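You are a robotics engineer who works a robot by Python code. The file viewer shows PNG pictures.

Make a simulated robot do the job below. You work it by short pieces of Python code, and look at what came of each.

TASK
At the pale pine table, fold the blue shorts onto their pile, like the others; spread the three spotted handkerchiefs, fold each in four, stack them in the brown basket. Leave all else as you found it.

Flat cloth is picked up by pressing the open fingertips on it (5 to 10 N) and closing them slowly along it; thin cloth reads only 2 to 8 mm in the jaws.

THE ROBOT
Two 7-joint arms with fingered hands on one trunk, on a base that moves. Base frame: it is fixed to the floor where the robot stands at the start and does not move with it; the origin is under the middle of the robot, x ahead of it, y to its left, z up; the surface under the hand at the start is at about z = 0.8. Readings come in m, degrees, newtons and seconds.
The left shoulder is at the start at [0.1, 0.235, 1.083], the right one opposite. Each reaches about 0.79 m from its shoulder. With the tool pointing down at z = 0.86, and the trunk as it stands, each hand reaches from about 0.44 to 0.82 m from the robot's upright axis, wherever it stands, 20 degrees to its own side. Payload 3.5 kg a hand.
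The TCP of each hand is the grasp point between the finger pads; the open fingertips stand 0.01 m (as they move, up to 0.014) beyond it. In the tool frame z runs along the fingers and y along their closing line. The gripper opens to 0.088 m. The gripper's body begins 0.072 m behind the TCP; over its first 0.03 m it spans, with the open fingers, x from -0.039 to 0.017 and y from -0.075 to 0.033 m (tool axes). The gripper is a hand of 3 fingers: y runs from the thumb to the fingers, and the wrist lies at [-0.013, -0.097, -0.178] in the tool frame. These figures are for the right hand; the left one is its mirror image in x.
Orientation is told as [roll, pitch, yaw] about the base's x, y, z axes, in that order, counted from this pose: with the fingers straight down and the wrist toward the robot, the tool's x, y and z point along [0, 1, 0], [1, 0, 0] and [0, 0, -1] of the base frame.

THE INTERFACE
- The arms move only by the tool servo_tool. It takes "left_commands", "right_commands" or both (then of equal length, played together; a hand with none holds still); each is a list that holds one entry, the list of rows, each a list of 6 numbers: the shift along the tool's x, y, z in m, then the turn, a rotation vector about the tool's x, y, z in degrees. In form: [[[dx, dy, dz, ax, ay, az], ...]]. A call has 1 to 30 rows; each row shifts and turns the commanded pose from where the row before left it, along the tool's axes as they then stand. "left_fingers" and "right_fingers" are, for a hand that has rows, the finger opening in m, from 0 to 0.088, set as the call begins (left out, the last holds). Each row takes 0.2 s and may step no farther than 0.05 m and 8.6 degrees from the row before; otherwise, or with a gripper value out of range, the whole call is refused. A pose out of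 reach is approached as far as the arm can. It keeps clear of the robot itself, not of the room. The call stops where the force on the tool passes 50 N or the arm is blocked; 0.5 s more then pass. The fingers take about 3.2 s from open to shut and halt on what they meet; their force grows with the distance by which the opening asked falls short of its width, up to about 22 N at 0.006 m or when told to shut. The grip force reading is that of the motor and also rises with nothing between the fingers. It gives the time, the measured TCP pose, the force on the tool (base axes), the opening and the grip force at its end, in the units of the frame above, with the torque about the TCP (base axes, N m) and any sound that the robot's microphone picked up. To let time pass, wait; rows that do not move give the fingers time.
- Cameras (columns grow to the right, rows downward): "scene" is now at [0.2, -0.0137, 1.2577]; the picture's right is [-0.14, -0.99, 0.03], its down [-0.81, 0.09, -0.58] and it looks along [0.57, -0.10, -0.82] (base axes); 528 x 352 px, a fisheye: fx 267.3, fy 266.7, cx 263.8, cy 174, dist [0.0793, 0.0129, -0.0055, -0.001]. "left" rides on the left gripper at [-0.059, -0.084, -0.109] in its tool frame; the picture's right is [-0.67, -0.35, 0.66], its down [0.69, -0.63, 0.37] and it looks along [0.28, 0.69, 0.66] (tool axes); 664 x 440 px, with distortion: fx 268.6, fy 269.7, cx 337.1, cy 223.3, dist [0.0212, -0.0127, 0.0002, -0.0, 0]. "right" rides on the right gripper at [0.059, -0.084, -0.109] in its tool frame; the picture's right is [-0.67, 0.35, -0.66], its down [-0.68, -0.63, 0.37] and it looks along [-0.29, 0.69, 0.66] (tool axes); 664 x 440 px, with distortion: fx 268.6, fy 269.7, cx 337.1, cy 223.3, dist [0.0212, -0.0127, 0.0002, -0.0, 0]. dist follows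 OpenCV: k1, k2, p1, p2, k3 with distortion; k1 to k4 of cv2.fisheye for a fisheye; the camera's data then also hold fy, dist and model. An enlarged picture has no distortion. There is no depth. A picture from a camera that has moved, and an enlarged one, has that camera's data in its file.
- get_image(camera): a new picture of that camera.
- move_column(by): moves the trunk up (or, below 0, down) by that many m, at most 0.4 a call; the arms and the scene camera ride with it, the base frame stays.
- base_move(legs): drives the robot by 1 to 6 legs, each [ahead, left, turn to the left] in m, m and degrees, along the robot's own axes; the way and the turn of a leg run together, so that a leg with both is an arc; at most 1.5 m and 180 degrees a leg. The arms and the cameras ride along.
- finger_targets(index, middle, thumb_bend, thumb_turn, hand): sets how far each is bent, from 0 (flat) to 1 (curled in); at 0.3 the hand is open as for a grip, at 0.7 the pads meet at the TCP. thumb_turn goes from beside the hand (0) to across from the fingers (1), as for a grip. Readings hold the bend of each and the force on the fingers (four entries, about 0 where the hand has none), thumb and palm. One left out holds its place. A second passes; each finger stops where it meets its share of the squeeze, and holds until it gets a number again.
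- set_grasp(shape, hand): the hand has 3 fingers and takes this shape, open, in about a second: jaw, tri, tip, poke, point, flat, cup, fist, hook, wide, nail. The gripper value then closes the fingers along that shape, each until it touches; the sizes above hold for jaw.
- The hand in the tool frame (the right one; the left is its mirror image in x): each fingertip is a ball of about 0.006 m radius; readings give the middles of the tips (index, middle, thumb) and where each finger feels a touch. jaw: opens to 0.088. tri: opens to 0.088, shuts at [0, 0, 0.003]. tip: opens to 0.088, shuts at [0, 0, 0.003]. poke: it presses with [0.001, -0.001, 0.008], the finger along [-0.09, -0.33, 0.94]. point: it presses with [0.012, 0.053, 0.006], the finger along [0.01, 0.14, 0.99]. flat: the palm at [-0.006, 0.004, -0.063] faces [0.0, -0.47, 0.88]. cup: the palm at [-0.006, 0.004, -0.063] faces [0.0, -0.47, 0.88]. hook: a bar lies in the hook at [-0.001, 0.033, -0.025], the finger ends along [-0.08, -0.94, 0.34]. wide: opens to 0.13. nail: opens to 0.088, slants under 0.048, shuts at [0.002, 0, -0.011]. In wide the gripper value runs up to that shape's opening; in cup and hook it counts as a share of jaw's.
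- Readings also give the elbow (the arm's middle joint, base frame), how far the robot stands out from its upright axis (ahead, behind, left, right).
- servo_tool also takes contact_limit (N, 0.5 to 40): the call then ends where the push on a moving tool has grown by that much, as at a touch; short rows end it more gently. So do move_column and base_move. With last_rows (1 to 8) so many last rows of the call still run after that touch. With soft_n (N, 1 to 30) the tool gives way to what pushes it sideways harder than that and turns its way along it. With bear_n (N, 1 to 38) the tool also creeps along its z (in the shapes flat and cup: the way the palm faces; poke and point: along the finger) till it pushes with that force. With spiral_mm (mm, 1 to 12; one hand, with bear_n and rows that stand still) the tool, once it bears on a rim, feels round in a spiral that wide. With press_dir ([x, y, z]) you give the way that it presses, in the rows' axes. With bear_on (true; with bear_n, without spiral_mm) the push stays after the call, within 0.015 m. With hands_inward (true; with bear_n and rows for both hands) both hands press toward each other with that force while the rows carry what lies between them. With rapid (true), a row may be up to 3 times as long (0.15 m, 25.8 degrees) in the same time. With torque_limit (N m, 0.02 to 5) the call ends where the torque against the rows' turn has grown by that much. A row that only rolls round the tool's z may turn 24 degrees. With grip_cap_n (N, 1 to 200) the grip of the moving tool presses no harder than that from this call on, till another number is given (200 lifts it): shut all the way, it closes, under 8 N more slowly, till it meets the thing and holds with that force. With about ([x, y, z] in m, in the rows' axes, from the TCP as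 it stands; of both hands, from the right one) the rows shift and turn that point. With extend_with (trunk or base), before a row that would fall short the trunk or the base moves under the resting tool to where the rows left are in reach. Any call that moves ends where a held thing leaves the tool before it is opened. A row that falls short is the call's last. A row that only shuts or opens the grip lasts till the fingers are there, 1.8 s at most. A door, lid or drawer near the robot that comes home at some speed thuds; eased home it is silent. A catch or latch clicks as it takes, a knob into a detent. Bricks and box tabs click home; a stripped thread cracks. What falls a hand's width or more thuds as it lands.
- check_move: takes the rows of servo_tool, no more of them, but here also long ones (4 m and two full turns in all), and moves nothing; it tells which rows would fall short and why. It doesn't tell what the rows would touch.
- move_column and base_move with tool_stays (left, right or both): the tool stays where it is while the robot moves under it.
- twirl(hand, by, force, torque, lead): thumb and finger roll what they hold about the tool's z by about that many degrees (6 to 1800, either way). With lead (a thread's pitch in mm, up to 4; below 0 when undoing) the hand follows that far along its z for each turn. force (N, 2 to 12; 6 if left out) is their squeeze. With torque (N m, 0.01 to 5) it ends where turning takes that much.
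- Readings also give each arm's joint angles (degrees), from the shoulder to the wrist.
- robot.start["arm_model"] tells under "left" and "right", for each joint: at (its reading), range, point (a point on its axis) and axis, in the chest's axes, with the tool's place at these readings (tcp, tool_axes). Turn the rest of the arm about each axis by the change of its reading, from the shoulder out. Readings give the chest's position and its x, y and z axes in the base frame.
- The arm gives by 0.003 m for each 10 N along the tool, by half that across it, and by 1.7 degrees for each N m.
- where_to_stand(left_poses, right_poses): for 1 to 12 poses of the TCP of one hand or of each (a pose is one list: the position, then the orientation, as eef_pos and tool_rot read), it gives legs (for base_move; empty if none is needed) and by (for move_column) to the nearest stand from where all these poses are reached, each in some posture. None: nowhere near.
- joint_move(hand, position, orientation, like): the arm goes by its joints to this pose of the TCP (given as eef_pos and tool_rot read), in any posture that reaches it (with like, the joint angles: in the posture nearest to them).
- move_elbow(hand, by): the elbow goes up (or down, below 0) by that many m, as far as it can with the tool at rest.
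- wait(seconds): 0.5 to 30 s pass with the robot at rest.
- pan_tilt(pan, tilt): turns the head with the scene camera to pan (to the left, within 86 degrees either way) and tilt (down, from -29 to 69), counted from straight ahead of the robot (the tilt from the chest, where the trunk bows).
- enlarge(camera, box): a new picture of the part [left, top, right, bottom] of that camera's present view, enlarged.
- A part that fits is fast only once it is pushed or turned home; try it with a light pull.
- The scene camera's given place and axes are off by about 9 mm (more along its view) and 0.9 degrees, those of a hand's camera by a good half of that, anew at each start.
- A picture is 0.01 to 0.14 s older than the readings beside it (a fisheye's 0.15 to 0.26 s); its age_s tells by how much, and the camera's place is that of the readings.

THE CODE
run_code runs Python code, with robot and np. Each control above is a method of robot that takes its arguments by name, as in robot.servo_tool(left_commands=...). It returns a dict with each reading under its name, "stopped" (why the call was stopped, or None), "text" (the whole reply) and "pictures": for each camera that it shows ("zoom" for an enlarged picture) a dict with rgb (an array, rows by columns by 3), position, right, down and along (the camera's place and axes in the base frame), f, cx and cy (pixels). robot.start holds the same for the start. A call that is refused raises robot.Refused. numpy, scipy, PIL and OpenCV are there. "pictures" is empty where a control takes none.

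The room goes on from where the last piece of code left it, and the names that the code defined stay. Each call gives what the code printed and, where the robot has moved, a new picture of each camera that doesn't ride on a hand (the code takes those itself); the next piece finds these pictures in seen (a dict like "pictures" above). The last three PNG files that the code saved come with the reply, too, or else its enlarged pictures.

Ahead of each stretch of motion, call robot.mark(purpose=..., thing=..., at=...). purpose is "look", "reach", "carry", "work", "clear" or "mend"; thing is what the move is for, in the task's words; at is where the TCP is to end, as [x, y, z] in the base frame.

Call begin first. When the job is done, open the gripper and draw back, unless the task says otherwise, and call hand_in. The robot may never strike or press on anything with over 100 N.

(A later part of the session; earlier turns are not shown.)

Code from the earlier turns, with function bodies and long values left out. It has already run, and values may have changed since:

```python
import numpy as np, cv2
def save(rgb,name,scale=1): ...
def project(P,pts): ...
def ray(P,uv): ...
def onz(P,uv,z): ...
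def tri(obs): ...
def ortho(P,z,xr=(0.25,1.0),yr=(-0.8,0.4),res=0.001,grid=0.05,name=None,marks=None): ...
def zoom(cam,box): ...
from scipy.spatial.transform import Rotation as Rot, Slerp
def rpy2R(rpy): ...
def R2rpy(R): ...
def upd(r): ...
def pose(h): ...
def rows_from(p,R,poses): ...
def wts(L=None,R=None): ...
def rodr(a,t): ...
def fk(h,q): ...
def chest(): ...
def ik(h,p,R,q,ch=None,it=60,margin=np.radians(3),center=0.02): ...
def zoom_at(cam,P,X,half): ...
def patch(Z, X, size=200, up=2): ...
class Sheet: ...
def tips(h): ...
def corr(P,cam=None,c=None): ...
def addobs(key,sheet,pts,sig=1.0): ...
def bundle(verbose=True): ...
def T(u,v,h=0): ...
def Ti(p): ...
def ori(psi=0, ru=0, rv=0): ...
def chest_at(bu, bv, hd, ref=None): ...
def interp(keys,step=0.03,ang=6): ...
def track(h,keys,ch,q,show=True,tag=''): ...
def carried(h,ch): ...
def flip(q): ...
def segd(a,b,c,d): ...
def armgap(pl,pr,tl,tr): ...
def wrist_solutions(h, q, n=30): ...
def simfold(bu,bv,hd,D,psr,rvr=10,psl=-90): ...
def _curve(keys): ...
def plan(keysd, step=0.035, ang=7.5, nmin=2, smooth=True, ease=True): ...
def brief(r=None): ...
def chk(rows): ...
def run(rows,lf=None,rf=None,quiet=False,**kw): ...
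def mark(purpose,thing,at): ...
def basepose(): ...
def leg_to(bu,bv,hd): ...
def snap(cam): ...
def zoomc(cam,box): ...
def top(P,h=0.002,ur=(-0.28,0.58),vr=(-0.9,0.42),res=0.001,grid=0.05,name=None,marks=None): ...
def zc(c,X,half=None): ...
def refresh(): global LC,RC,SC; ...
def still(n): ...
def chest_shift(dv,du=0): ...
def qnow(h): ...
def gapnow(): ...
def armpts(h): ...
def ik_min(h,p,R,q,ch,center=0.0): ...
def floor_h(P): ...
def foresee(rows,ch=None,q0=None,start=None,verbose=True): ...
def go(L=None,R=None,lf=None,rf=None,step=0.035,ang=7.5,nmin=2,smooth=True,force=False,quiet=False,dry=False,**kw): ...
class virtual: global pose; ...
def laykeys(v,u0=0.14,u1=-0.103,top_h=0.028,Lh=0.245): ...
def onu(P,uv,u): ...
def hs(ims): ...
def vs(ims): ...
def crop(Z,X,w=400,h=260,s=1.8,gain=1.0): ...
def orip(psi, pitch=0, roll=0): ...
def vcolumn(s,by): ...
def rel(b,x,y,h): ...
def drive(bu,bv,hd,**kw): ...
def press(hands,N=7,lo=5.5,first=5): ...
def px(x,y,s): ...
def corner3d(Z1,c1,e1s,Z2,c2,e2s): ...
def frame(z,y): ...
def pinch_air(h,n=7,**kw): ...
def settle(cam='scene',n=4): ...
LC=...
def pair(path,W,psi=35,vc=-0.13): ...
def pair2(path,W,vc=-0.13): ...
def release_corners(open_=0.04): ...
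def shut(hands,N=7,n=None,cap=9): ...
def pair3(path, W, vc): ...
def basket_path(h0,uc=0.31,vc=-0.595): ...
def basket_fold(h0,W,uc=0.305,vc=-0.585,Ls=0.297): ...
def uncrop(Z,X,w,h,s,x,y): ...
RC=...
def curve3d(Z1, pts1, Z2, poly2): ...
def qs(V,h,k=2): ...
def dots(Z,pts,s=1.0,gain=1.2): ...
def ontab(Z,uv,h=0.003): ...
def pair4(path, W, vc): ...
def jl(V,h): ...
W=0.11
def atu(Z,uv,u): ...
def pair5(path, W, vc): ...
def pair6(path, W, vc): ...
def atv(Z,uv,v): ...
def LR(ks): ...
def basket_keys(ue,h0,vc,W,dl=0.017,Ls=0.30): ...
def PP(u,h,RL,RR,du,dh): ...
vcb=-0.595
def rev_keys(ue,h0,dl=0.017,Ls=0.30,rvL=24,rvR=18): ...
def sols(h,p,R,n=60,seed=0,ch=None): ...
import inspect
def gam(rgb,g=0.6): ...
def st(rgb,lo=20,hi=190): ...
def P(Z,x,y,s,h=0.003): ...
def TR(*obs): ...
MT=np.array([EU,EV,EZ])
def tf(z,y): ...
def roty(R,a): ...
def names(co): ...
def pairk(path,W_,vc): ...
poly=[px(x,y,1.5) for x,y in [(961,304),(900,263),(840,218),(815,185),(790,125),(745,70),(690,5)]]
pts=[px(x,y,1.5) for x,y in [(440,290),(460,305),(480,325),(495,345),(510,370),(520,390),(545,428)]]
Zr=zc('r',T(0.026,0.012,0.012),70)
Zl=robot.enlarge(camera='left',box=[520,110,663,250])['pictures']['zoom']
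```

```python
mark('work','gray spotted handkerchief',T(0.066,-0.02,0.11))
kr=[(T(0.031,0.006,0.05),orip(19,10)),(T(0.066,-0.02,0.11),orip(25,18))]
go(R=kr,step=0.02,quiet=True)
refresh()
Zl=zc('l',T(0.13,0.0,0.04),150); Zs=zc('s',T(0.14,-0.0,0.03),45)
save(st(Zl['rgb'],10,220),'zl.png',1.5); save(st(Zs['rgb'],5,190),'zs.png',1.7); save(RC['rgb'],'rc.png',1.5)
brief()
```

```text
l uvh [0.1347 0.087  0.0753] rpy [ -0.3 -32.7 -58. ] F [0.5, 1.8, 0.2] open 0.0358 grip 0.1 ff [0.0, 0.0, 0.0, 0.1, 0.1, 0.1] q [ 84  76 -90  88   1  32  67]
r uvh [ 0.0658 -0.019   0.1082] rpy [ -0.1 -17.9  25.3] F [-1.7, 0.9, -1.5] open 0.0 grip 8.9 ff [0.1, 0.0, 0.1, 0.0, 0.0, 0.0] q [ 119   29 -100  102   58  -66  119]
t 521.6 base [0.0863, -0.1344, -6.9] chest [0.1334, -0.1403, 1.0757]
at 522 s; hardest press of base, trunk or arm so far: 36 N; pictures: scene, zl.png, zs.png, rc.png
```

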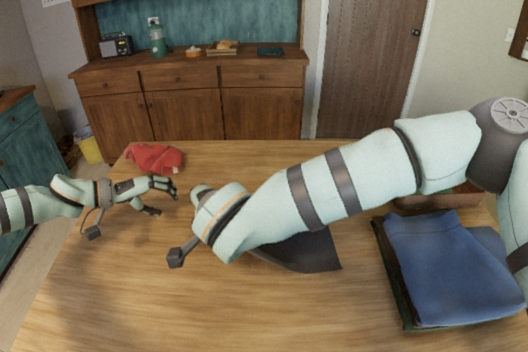

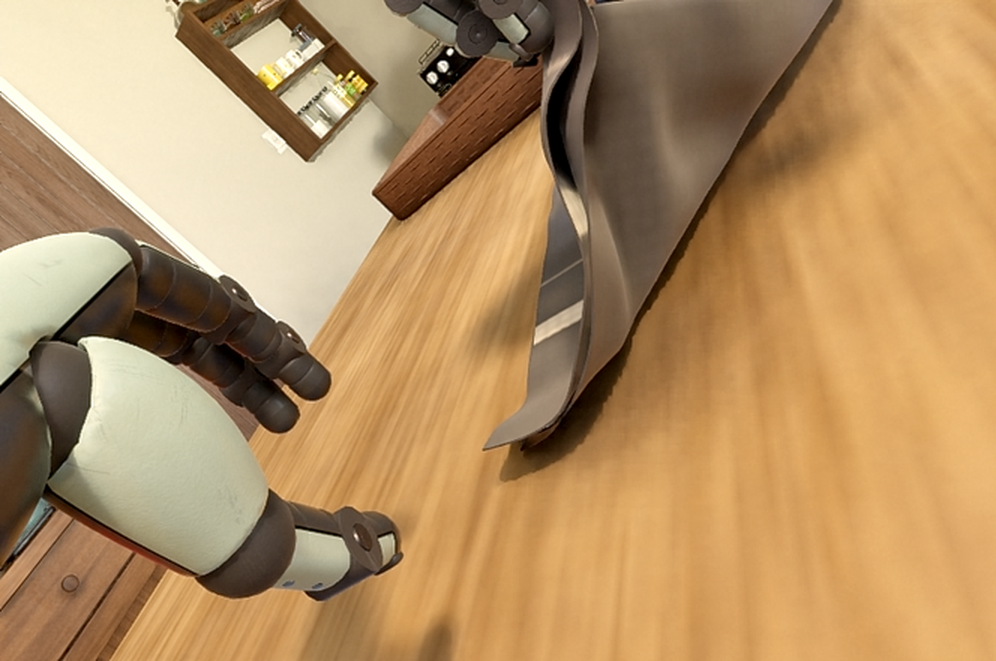

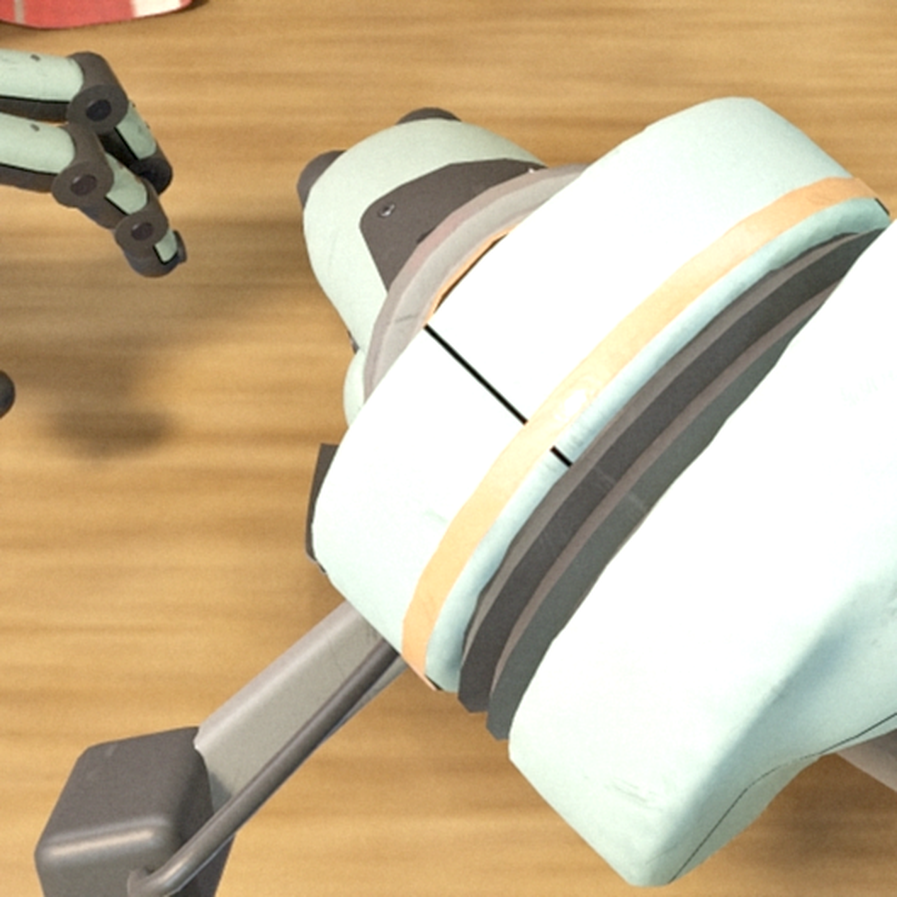

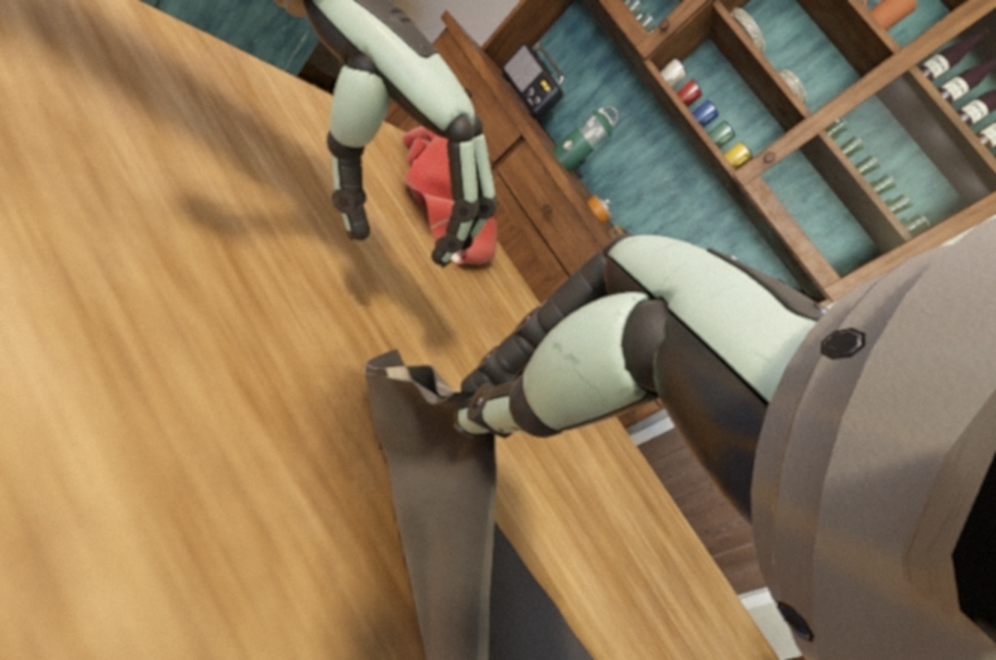

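```python
Zr=robot.enlarge(camera='right',box=[225,215,330,300])['pictures']['zoom']
Zl2=zc('l',T(0.135,0.005,0.015),60)
save(st(Zr['rgb']),'zr.png',1.5); save(st(Zl2['rgb'],10,220),'zl.png',1.5)
```

```text
at 522 s; hardest press of base, trunk or arm so far: 36 N; pictures: zr.png, zl.png
```

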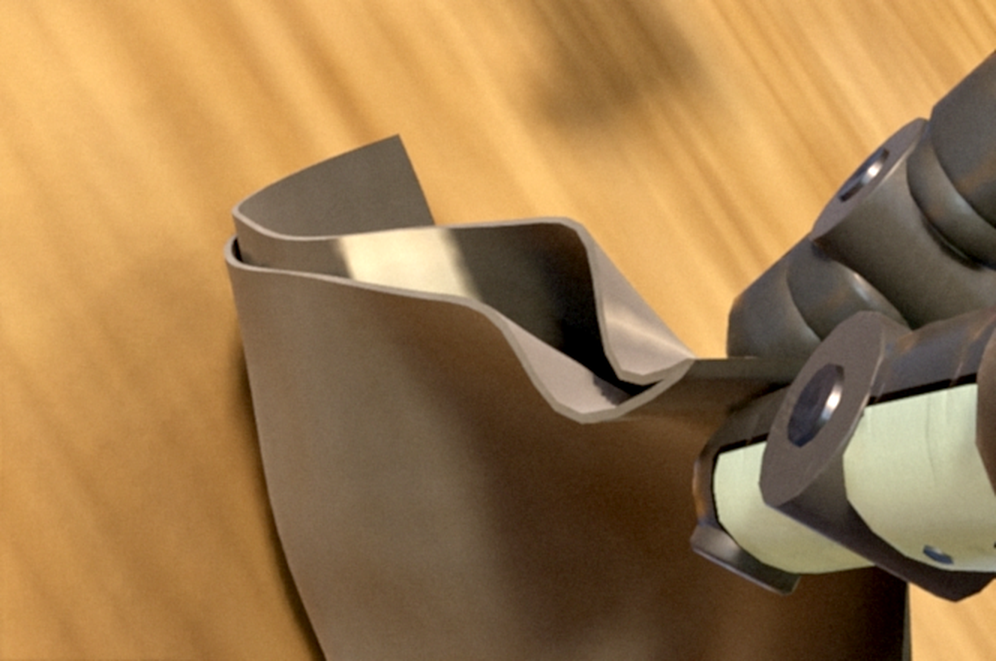

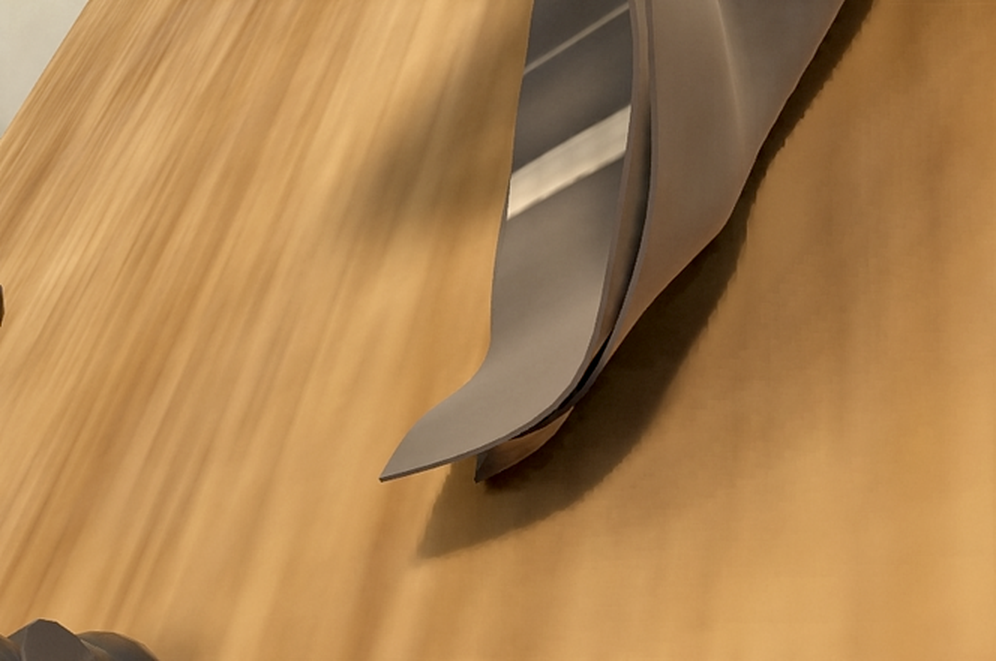

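```python
print('top tip',TR((Zl2,px(380,480,1.5)),(Zr,px(399,134,1.5))))
print('white lo',TR((Zl,px(588,232,1.5)),(Zr,px(336,240,1.5))))
polyT=[px(x,y,1.5) for x,y in [(399,134),(340,152),(280,178),(245,200),(234,212),(245,228),(290,239),(336,238),(440,228)]]
ptsT=[px(x,y,1.5) for x,y in [(430,467),(480,450),(530,427),(570,392),(595,340),(610,260),(622,180),(632,100)]]
for o_ in curve3d(Zl2,ptsT,Zr,polyT): print(o_)
print('lower')
polyB=[px(x,y,1.5) for x,y in [(236,238),(226,250),(236,266),(290,275),(380,289),(470,302)]]
ptsB=[px(x,y,1.5) for x,y in [(605,352),(630,290),(648,220),(655,130),(652,50)]]
for o_ in curve3d(Zl2,ptsB,Zr,polyB): print(o_)
print('lower tip on table',P(Zl2,476,482,1.5,0.002), 'long edge',[P(Zl2,x,y,1.5,0.004).tolist() for x,y in [(472,375),(492,330),(500,240),(520,100)]])
print('touch line',[P(Zl2,x,y,1.5,0.003).tolist() for x,y in [(728,225),(770,140),(840,10)]])
```

```text
top tip (array([0.1365, 0.0436, 0.0274]), [[-0.4, -0.1], [-0.4, 0.1]])
white lo (array([0.0745, 0.0223, 0.0643]), [[-2.0, -0.3], [-5.3, 2.8]])
(array([0.1289, 0.0435, 0.0265]), 1.4)
(array([0.1214, 0.0433, 0.0262]), 0.3)
(array([0.1188, 0.0368, 0.0218]), 0.9)
(array([0.1101, 0.0377, 0.0253]), 0.5)
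(array([0.1018, 0.0387, 0.0315]), 1.1)
(array([0.0957, 0.0346, 0.0378]), 1.1)
(array([0.0881, 0.0342, 0.046 ]), 0.6)
(array([0.082 , 0.0322, 0.0529]), 0.5)
lower
(array([0.1034, 0.0367, 0.028 ]), 0.2)
(array([0.0972, 0.0336, 0.0325]), 0.1)
(array([0.0904, 0.0321, 0.0389]), 0.5)
(array([0.0833, 0.0307, 0.0477]), 0.9)
(array([0.0807, 0.0242, 0.0528]), 0.4)
lower tip on table [0.1474 0.0192 0.002 ] long edge [[0.1515, -0.0032, 0.004], [0.1495, -0.0126, 0.004], [0.1529, -0.0372, 0.004], [0.1572, -0.0823, 0.004]]
touch line [[0.1089, -0.0149, 0.003], [0.1034, -0.031, 0.003], [0.0933, -0.0567, 0.003]]
at 522 s; hardest press of base, trunk or arm so far: 36 N; pictures: none, as the robot has not moved
```

```python
mark('reach','gray spotted handkerchief',T(0.116,0.02,0.022))
kl=[(T(0.121,0.066,0.036),orip(-80,32)),(T(0.1165,0.044,0.0232),orip(-87,32)),(T(0.116,0.0205,0.0228),orip(-88,32))]
go(L=kl,lf=0.027,step=0.015,dry=True)
```

```text
foresee {'left': {'arm': 0.122, 'cam': 0.071, 'err': np.float64(0.0), 'q': [85, 55, -94, 61, -18, 70, 51], 'elb': [-0.13, 0.27, 0.25]}, 'right': {'arm': 0.248, 'cam': 0.186, 'err': np.float64(0.0), 'q': [119, 29, -101, 101, 57, -65, 118], 'elb': [-0.09, -0.35, 0.37]}} gap 0.047
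12 rows: every row is in reach
at 522 s; hardest press of base, trunk or arm so far: 36 N; pictures: scene
```

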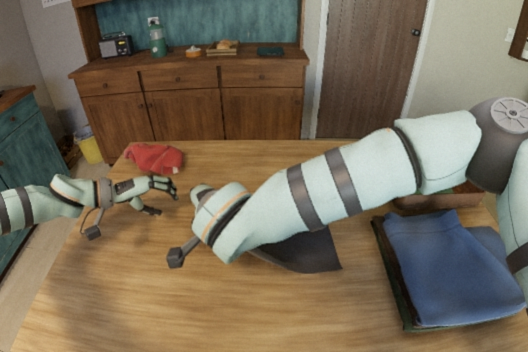

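```python
kl[0]=(T(0.121,0.064,0.038),orip(-80,32))
go(L=kl,lf=0.027,step=0.015,quiet=True)
refresh()
Zl=zc('l',T(0.116,0.025,0.02),80); Zr=robot.enlarge(camera='right',box=[215,195,335,295])['pictures']['zoom']
save(st(Zl['rgb'],10,220),'zl.png',1.5); save(st(Zr['rgb']),'zr.png',1.5)
brief(); print([np.round(Ti(t),4).tolist() for t in tips('left')])
```

```text
l uvh [0.1173 0.0201 0.0229] rpy [ -0.  -32.1 -87.7] F [2.4, 1.4, 2.4] open 0.0287 grip 0.0 ff [0.1, 0.0, 0.0, 0.1, 0.1, 0.0] q [ 85  56 -93  62 -19  69  52]
r uvh [ 0.066  -0.0191  0.1083] rpy [ -0.1 -17.9  25.3] F [-1.3, 0.9, -1.3] open 0.0 grip 8.4 ff [0.0, 0.0, 0.0, 0.0, 0.1, 0.0] q [ 119   29 -100  102   58  -66  119]
t 524.3 base [0.0863, -0.1344, -6.9] chest [0.1337, -0.1408, 1.0757]
[[0.1129, 0.0022, 0.0305], [0.1271, 0.0015, 0.0313], [0.1168, 0.0355, 0.0107]]
at 524 s; hardest press of base, trunk or arm so far: 36 N; pictures: scene, zl.png, zr.png
```

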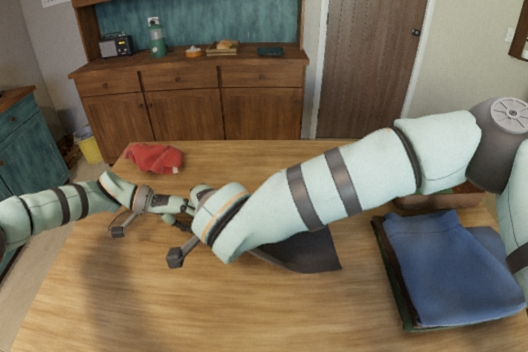

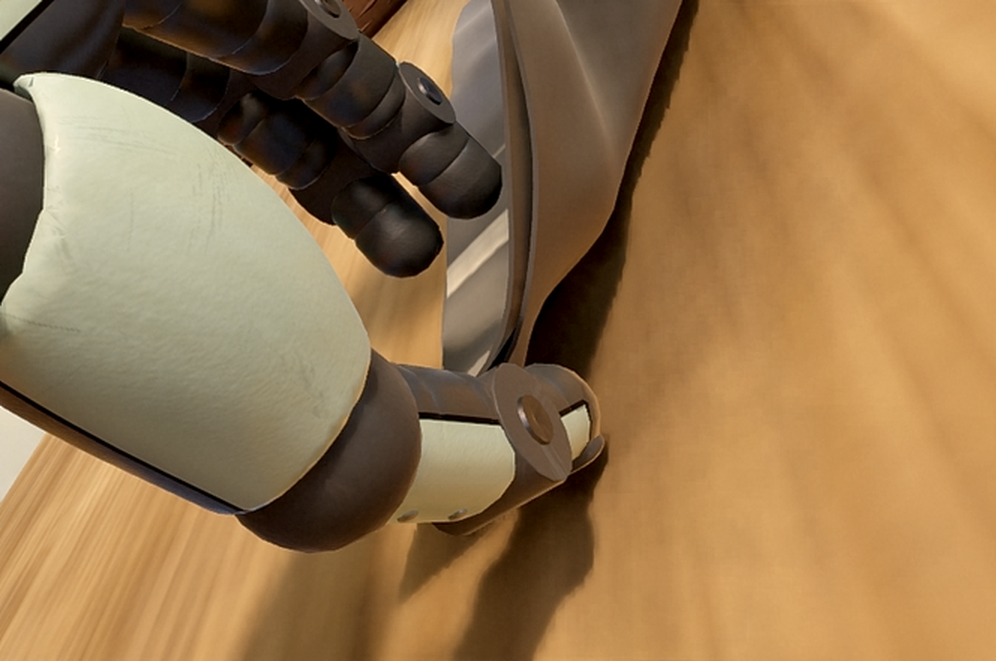

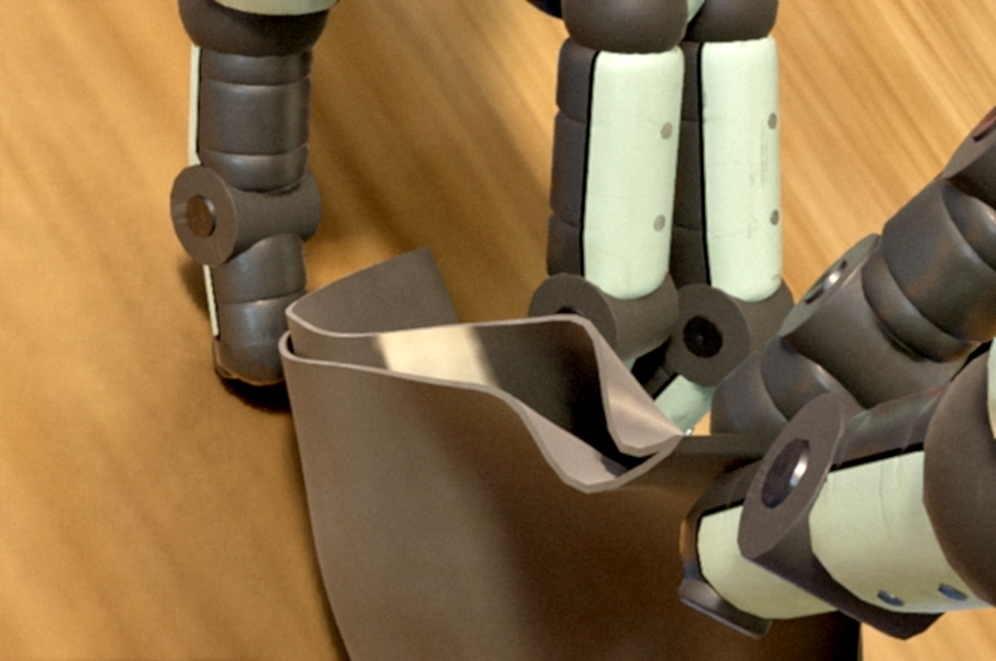

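```python
pinch_air('left',6,grip_cap_n=9)
refresh()
Zl=zc('l',T(0.116,0.022,0.022),80); Zr=robot.enlarge(camera='right',box=[215,195,335,295])['pictures']['zoom']
save(st(Zl['rgb'],10,220),'zl.png',1.5); save(st(Zr['rgb']),'zr.png',1.5)
print('vcb',vcb,'W',W)
def show(ks):
    for kk in ks: print([ (np.round(Ti(x[0]),3).tolist(), np.round(MT@x[1][:,2],2).tolist(), np.round(MT@x[1][:,1],2).tolist()) for x in kk])
rk=rev_keys(0.364,0.02)
for part in rk: print('--'); show(part)
```

```text
left grip 9.1 gap 0.0095 dist [0.0129 0.0129] [[-0.0054, 0.0038, 0.0042], [0.0096, -0.0016, 0.0043], [-0.0013, -0.0084, 0.003]] None
vcb -0.595 W 0.11
--
[([0.381, -0.54, 0.337], [0.56, -0.44, -0.7], [0.78, -0.01, 0.63]), ([0.384, -0.65, 0.32], [0.5, 0.63, -0.6], [0.81, -0.09, 0.58])]
--
[([0.368, -0.54, 0.319], [0.54, -0.44, -0.72], [0.8, -0.02, 0.61]), ([0.371, -0.65, 0.302], [0.47, 0.64, -0.61], [0.83, -0.08, 0.55])]
[([0.33, -0.54, 0.305], [0.47, -0.45, -0.76], [0.85, -0.02, 0.53]), ([0.332, -0.65, 0.288], [0.41, 0.64, -0.64], [0.87, -0.07, 0.49])]
[([0.293, -0.54, 0.281], [0.39, -0.46, -0.8], [0.89, -0.03, 0.45]), ([0.295, -0.65, 0.264], [0.34, 0.65, -0.68], [0.91, -0.05, 0.41])]
[([0.25, -0.54, 0.246], [0.31, -0.46, -0.83], [0.93, -0.03, 0.37]), ([0.252, -0.65, 0.229], [0.27, 0.66, -0.7], [0.95, -0.05, 0.31])]
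[([0.218, -0.54, 0.218], [0.25, -0.45, -0.86], [0.95, -0.03, 0.29]), ([0.219, -0.65, 0.201], [0.21, 0.66, -0.72], [0.97, -0.05, 0.23])]
[([0.204, -0.54, 0.19], [0.22, -0.43, -0.87], [0.96, -0.04, 0.26]), ([0.204, -0.65, 0.173], [0.17, 0.66, -0.73], [0.98, -0.07, 0.17])]
[([0.206, -0.54, 0.167], [0.2, -0.42, -0.89], [0.97, -0.05, 0.24]), ([0.206, -0.65, 0.15], [0.16, 0.67, -0.73], [0.99, -0.09, 0.14])]
--
[([0.244, -0.54, 0.15], [0.24, -0.37, -0.9], [0.95, -0.08, 0.29]), ([0.239, -0.65, 0.136], [0.17, 0.65, -0.74], [0.98, -0.13, 0.12])]
[([0.294, -0.54, 0.118], [0.32, -0.3, -0.9], [0.92, -0.13, 0.37]), ([0.284, -0.65, 0.109], [0.22, 0.62, -0.75], [0.97, -0.19, 0.13])]
[([0.33, -0.54, 0.078], [0.4, -0.23, -0.88], [0.87, -0.19, 0.45]), ([0.316, -0.65, 0.073], [0.29, 0.58, -0.76], [0.95, -0.23, 0.18])]
at 527 s; hardest press of base, trunk or arm so far: 36 N; pictures: scene, zl.png, zr.png
```

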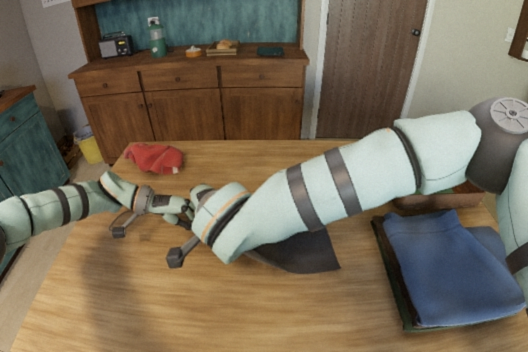

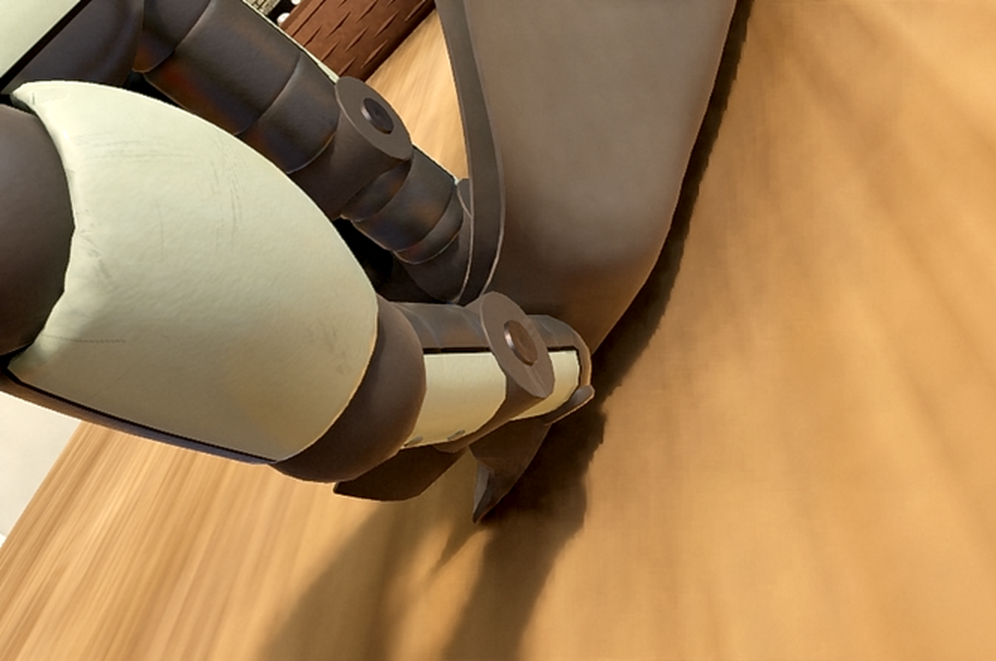

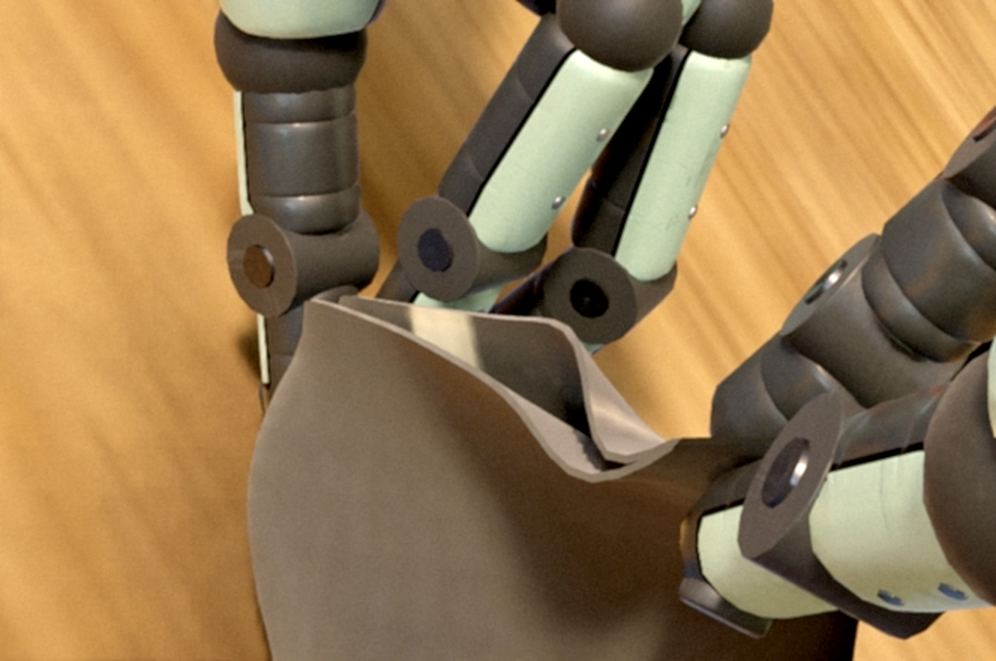

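```python
RLh=tf((0.42,-0.45,-0.79),(0.88,-0.03,0.48)); RRh=tf((0.37,0.63,-0.68),(0.9,-0.05,0.44))
from scipy.spatial.transform import Slerp
def mix(Ra,Rb,t): return Slerp([0,1],Rot.from_matrix(np.array([Ra,Rb])))(t).as_matrix()
RL0=pose('left')[1]; RR0=pose('right')[1]
kl=[(T(0.124,0.014,0.085),mix(RL0,RLh,0.2)),(T(0.142,-0.03,0.205),mix(RL0,RLh,0.6)),(T(0.175,-0.105,0.33),mix(RL0,RLh,0.9)),(T(0.2,-0.145,0.40),RLh)]
kr=[(T(0.084,-0.056,0.158),mix(RR0,RRh,0.25)),(T(0.126,-0.135,0.237),mix(RR0,RRh,0.65)),(T(0.172,-0.216,0.336),mix(RR0,RRh,0.92)),(T(0.2,-0.257,0.40),RRh)]
print([round(float(np.linalg.norm(a[0]-b[0])),3) for a,b in zip(kl,kr)])
go(L=kl,R=kr,step=0.03,dry=True)
V=virtual(); V.go(L=kl,R=kr); print(qs(V,'left')); print(qs(V,'right'))
```

```text
[0.109, 0.111, 0.111, 0.112]
foresee {'left': {'arm': 0.125, 'cam': 0.075, 'err': np.float64(0.0), 'q': [158, 36, -139, 78, 99, -13, 93], 'elb': [-0.2, 0.1, 0.54]}, 'right': {'arm': 0.25, 'cam': 0.19, 'err': np.float64(0.0), 'q': [129, 71, -98, 87, 97, -26, 73], 'elb': [-0.18, -0.54, 0.44]}} gap 0.049
19 rows: every row is in reach
foresee {'left': {'arm': 0.126, 'cam': 0.075, 'err': np.float64(0.0), 'q': [157, 36, -139, 78, 99, -13, 93], 'elb': [-0.2, 0.1, 0.54]}, 'right': {'arm': 0.251, 'cam': 0.19, 'err': np.float64(0.0), 'q': [129, 71, -98, 87, 97, -26, 73], 'elb': [-0.18, -0.54, 0.44]}} gap 0.049
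l [[85, 56, -93, 63, -18, 68, 53], [87, 63, -92, 74, -11, 54, 64], [92, 69, -91, 87, -2, 35, 78], [100, 72, -94, 97, 6, 15, 93], [114, 71, -102, 102, 16, -2, 107], [129, 65, -112, 101, 30, -14, 116], [144, 55, -122, 95, 48, -20, 121], [156, 40, -138, 84, 73, -12, 114], [157, 36, -139, 78, 99, -13, 93]]
None
r [[119, 30, -100, 102, 57, -65, 119], [118, 38, -98, 106, 55, -63, 121], [118, 47, -96, 109, 52, -58, 122], [117, 54, -94, 110, 50, -52, 122], [117, 61, -92, 109, 50, -45, 120], [119, 67, -93, 106, 56, -38, 113], [123, 70, -95, 100, 66, -30, 103], [129, 71, -99, 92, 86, -25, 83], [129, 71, -98, 87, 97, -26, 73]]
None
at 527 s; hardest press of base, trunk or arm so far: 36 N; pictures: scene
```

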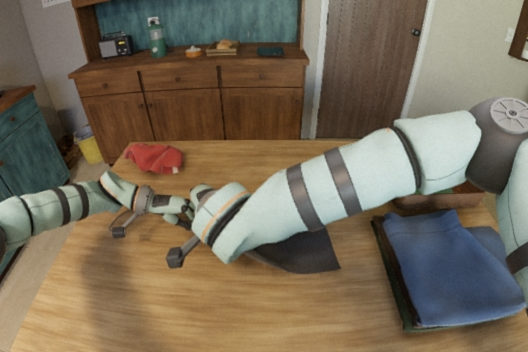

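```python
mark('carry','gray spotted handkerchief',T(0.2,-0.257,0.40))
go(L=kl,R=kr,step=0.03,quiet=True)
refresh()
Zs=zc('s',T(0.2,-0.2,0.25),100)
save(st(Zs['rgb'],5,200),'zs.png',1.8); save(RC['rgb'],'rc.png',1.5); save(LC['rgb'],'lc.png',1.5)
brief()
```

```text
l uvh [ 0.1966 -0.1451  0.4004] rpy [-25.6 -29.1  -2. ] F [2.3, -1.6, 1.1] open 0.0 grip 8.9 ff [0.1, 0.0, 0.0, 0.0, 0.0, 0.0] q [ 149   45 -120   80   86  -28   99]
r uvh [ 0.1994 -0.2573  0.4008] rpy [ 40.9 -25.9  -3.8] F [0.5, 2.5, -0.7] open 0.0 grip 9.2 ff [0.0, 0.1, 0.0, 0.0, 0.0, 0.0] q [129  71 -97  88  95 -27  76]
t 532.3 base [0.0863, -0.1344, -6.9] chest [0.1326, -0.1425, 1.0769]
at 533 s; hardest press of base, trunk or arm so far: 36 N; pictures: scene, zs.png, rc.png, lc.png
```

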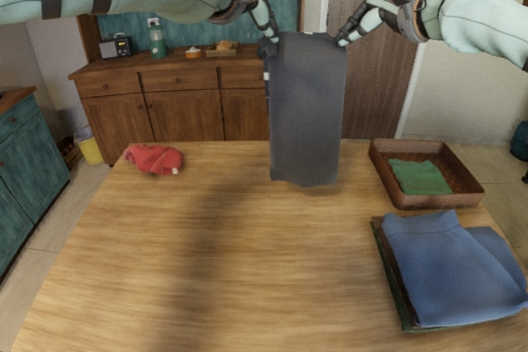

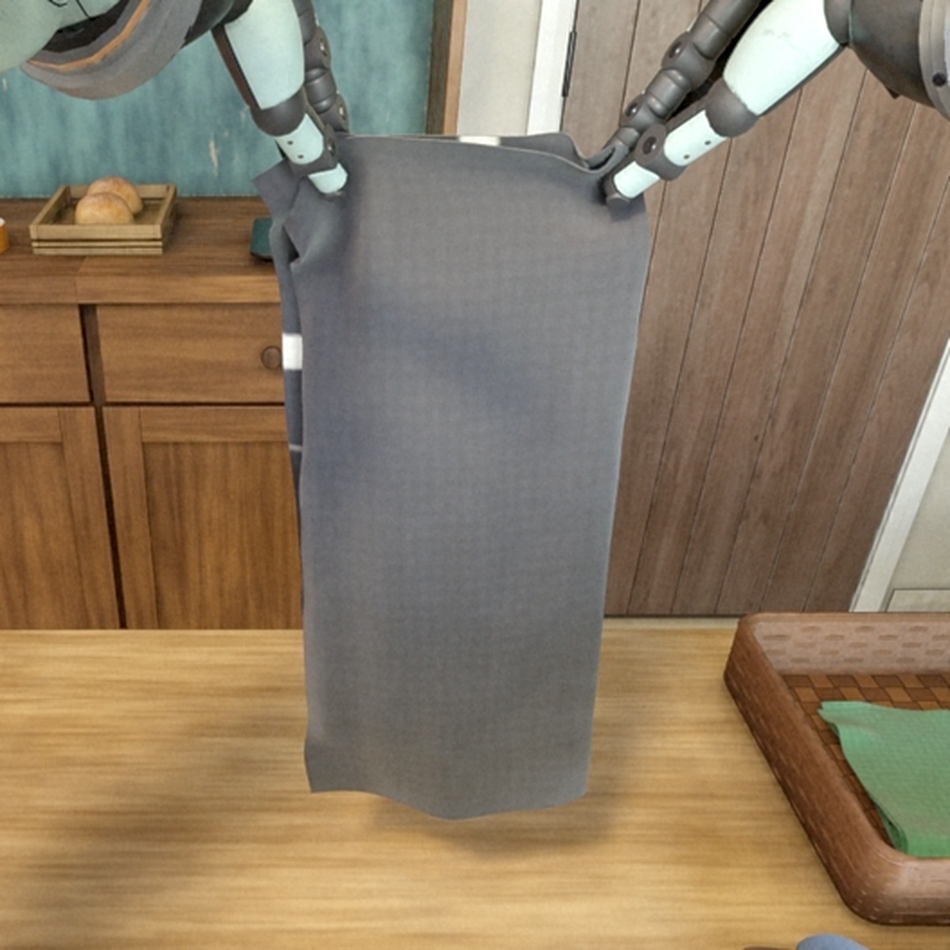

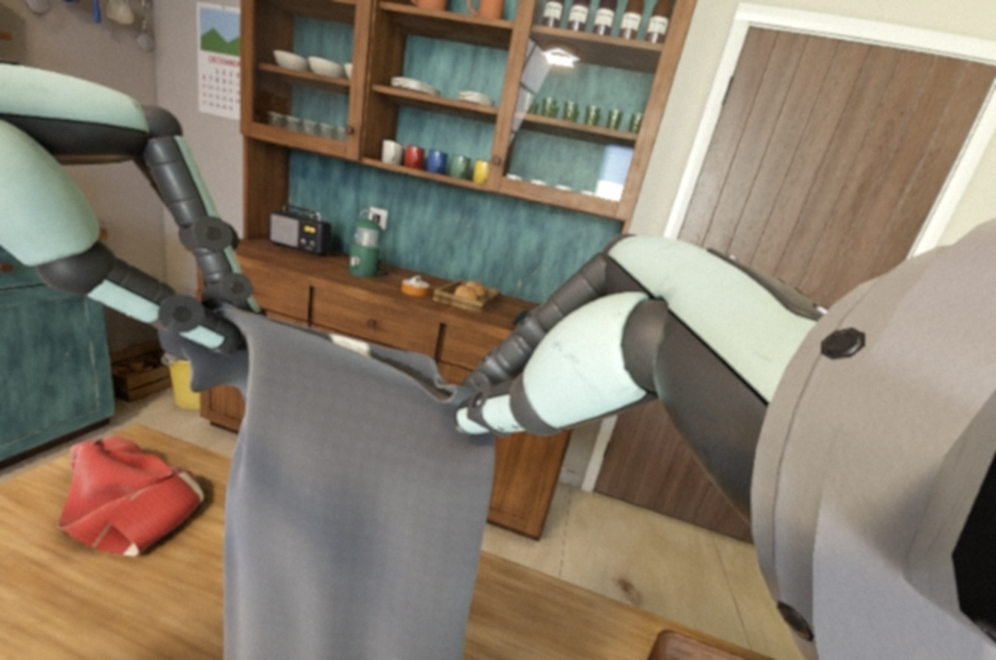

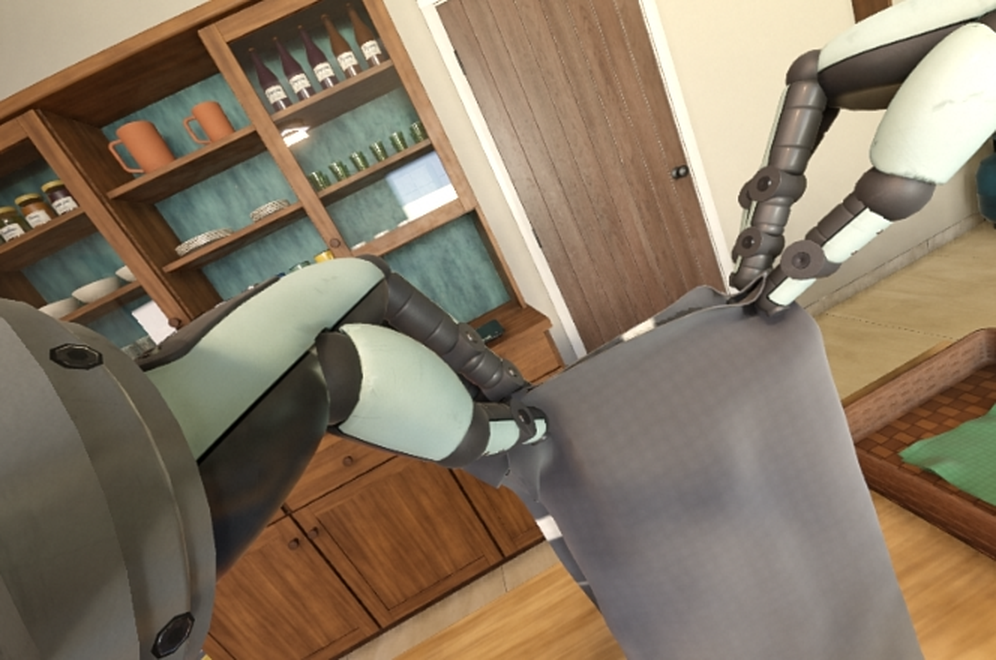

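```python
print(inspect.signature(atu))
for n_,(x,y) in dict(bl=(311,792),bm=(455,819),br=(585,795),ml=(300,500),mr=(618,500),tl=(255,180),tm=(450,137),tr=(646,200)).items():
    print(n_,np.round(atu(Zs,px(x,y,1.8),0.205),3))
Zl=zc('l',T(0.205,-0.2,0.11),70) if project(LC,np.array([T(0.205,-0.2,0.11)]))[0][1]<430 else None
print(project(LC,np.array([T(0.205,-0.2,0.11)])),project(RC,np.array([T(0.205,-0.2,0.11)])))
Zb=zc('s',T(0.2,-0.2,0.11),40); save(st(Zb['rgb'],5,200),'zs.png',1.7)
print(basepose())
```

```text
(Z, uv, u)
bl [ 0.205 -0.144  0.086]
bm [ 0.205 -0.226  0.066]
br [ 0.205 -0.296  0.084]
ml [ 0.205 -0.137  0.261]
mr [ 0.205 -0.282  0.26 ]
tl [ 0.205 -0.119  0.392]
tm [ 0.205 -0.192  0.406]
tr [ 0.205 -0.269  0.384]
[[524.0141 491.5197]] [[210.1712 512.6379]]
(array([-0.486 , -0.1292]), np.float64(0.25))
at 534 s; hardest press of base, trunk or arm so far: 36 N; pictures: zs.png
```

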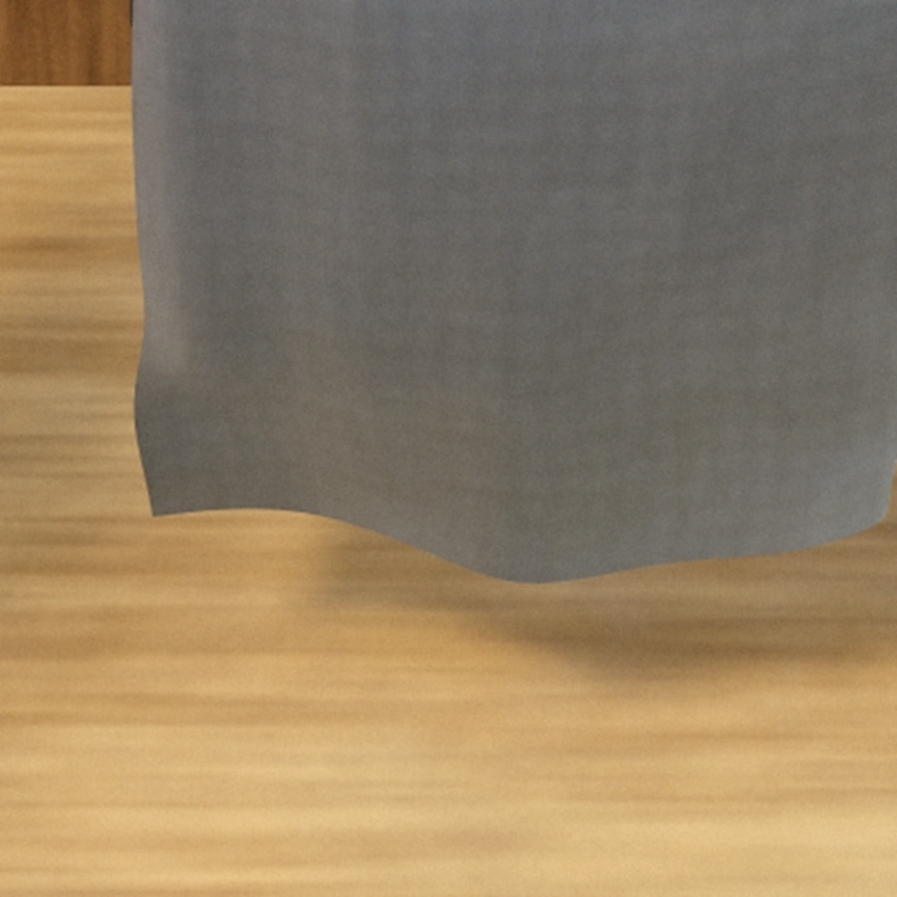

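```python
mark('carry','gray spotted handkerchief',T(0.227,-0.645,0.40))
drive(-0.465,-0.515,-0.5)
print(basepose())
refresh()
Zs=zc('s',T(0.3,-0.59,0.1),100)
save(st(Zs['rgb'],5,200),'zs.png',1.7); save(RC['rgb'],'rc.png',1.5); save(LC['rgb'],'lc.png',1.5)
brief()
```

```text
base (array([-0.4583, -0.5119]), np.float64(-0.34999999999999964)) stopped: None []
(array([-0.4583, -0.5119]), np.float64(-0.34999999999999964))
l uvh [ 0.2186 -0.5363  0.4002] rpy [-25.5 -29.1  -2.6] F [0.7, 1.3, 1.1] open 0.0 grip 9.0 ff [0.0, 0.1, 0.0, 0.0, 0.0, 0.0] q [ 149   45 -120   80   86  -28   98]
r uvh [ 0.2204 -0.6484  0.3994] rpy [ 41.  -25.8  -4.4] F [-0.1, 3.8, 1.0] open 0.0 grip 9.1 ff [0.1, 0.1, 0.0, 0.0, 0.0, 0.0] q [129  71 -97  88  95 -27  76]
t 536.4 base [0.0661, -0.5176, -7.5] chest [0.1062, -0.5268, 1.0769]
at 537 s; hardest press of base, trunk or arm so far: 36 N; pictures: scene, zs.png, rc.png, lc.png
```

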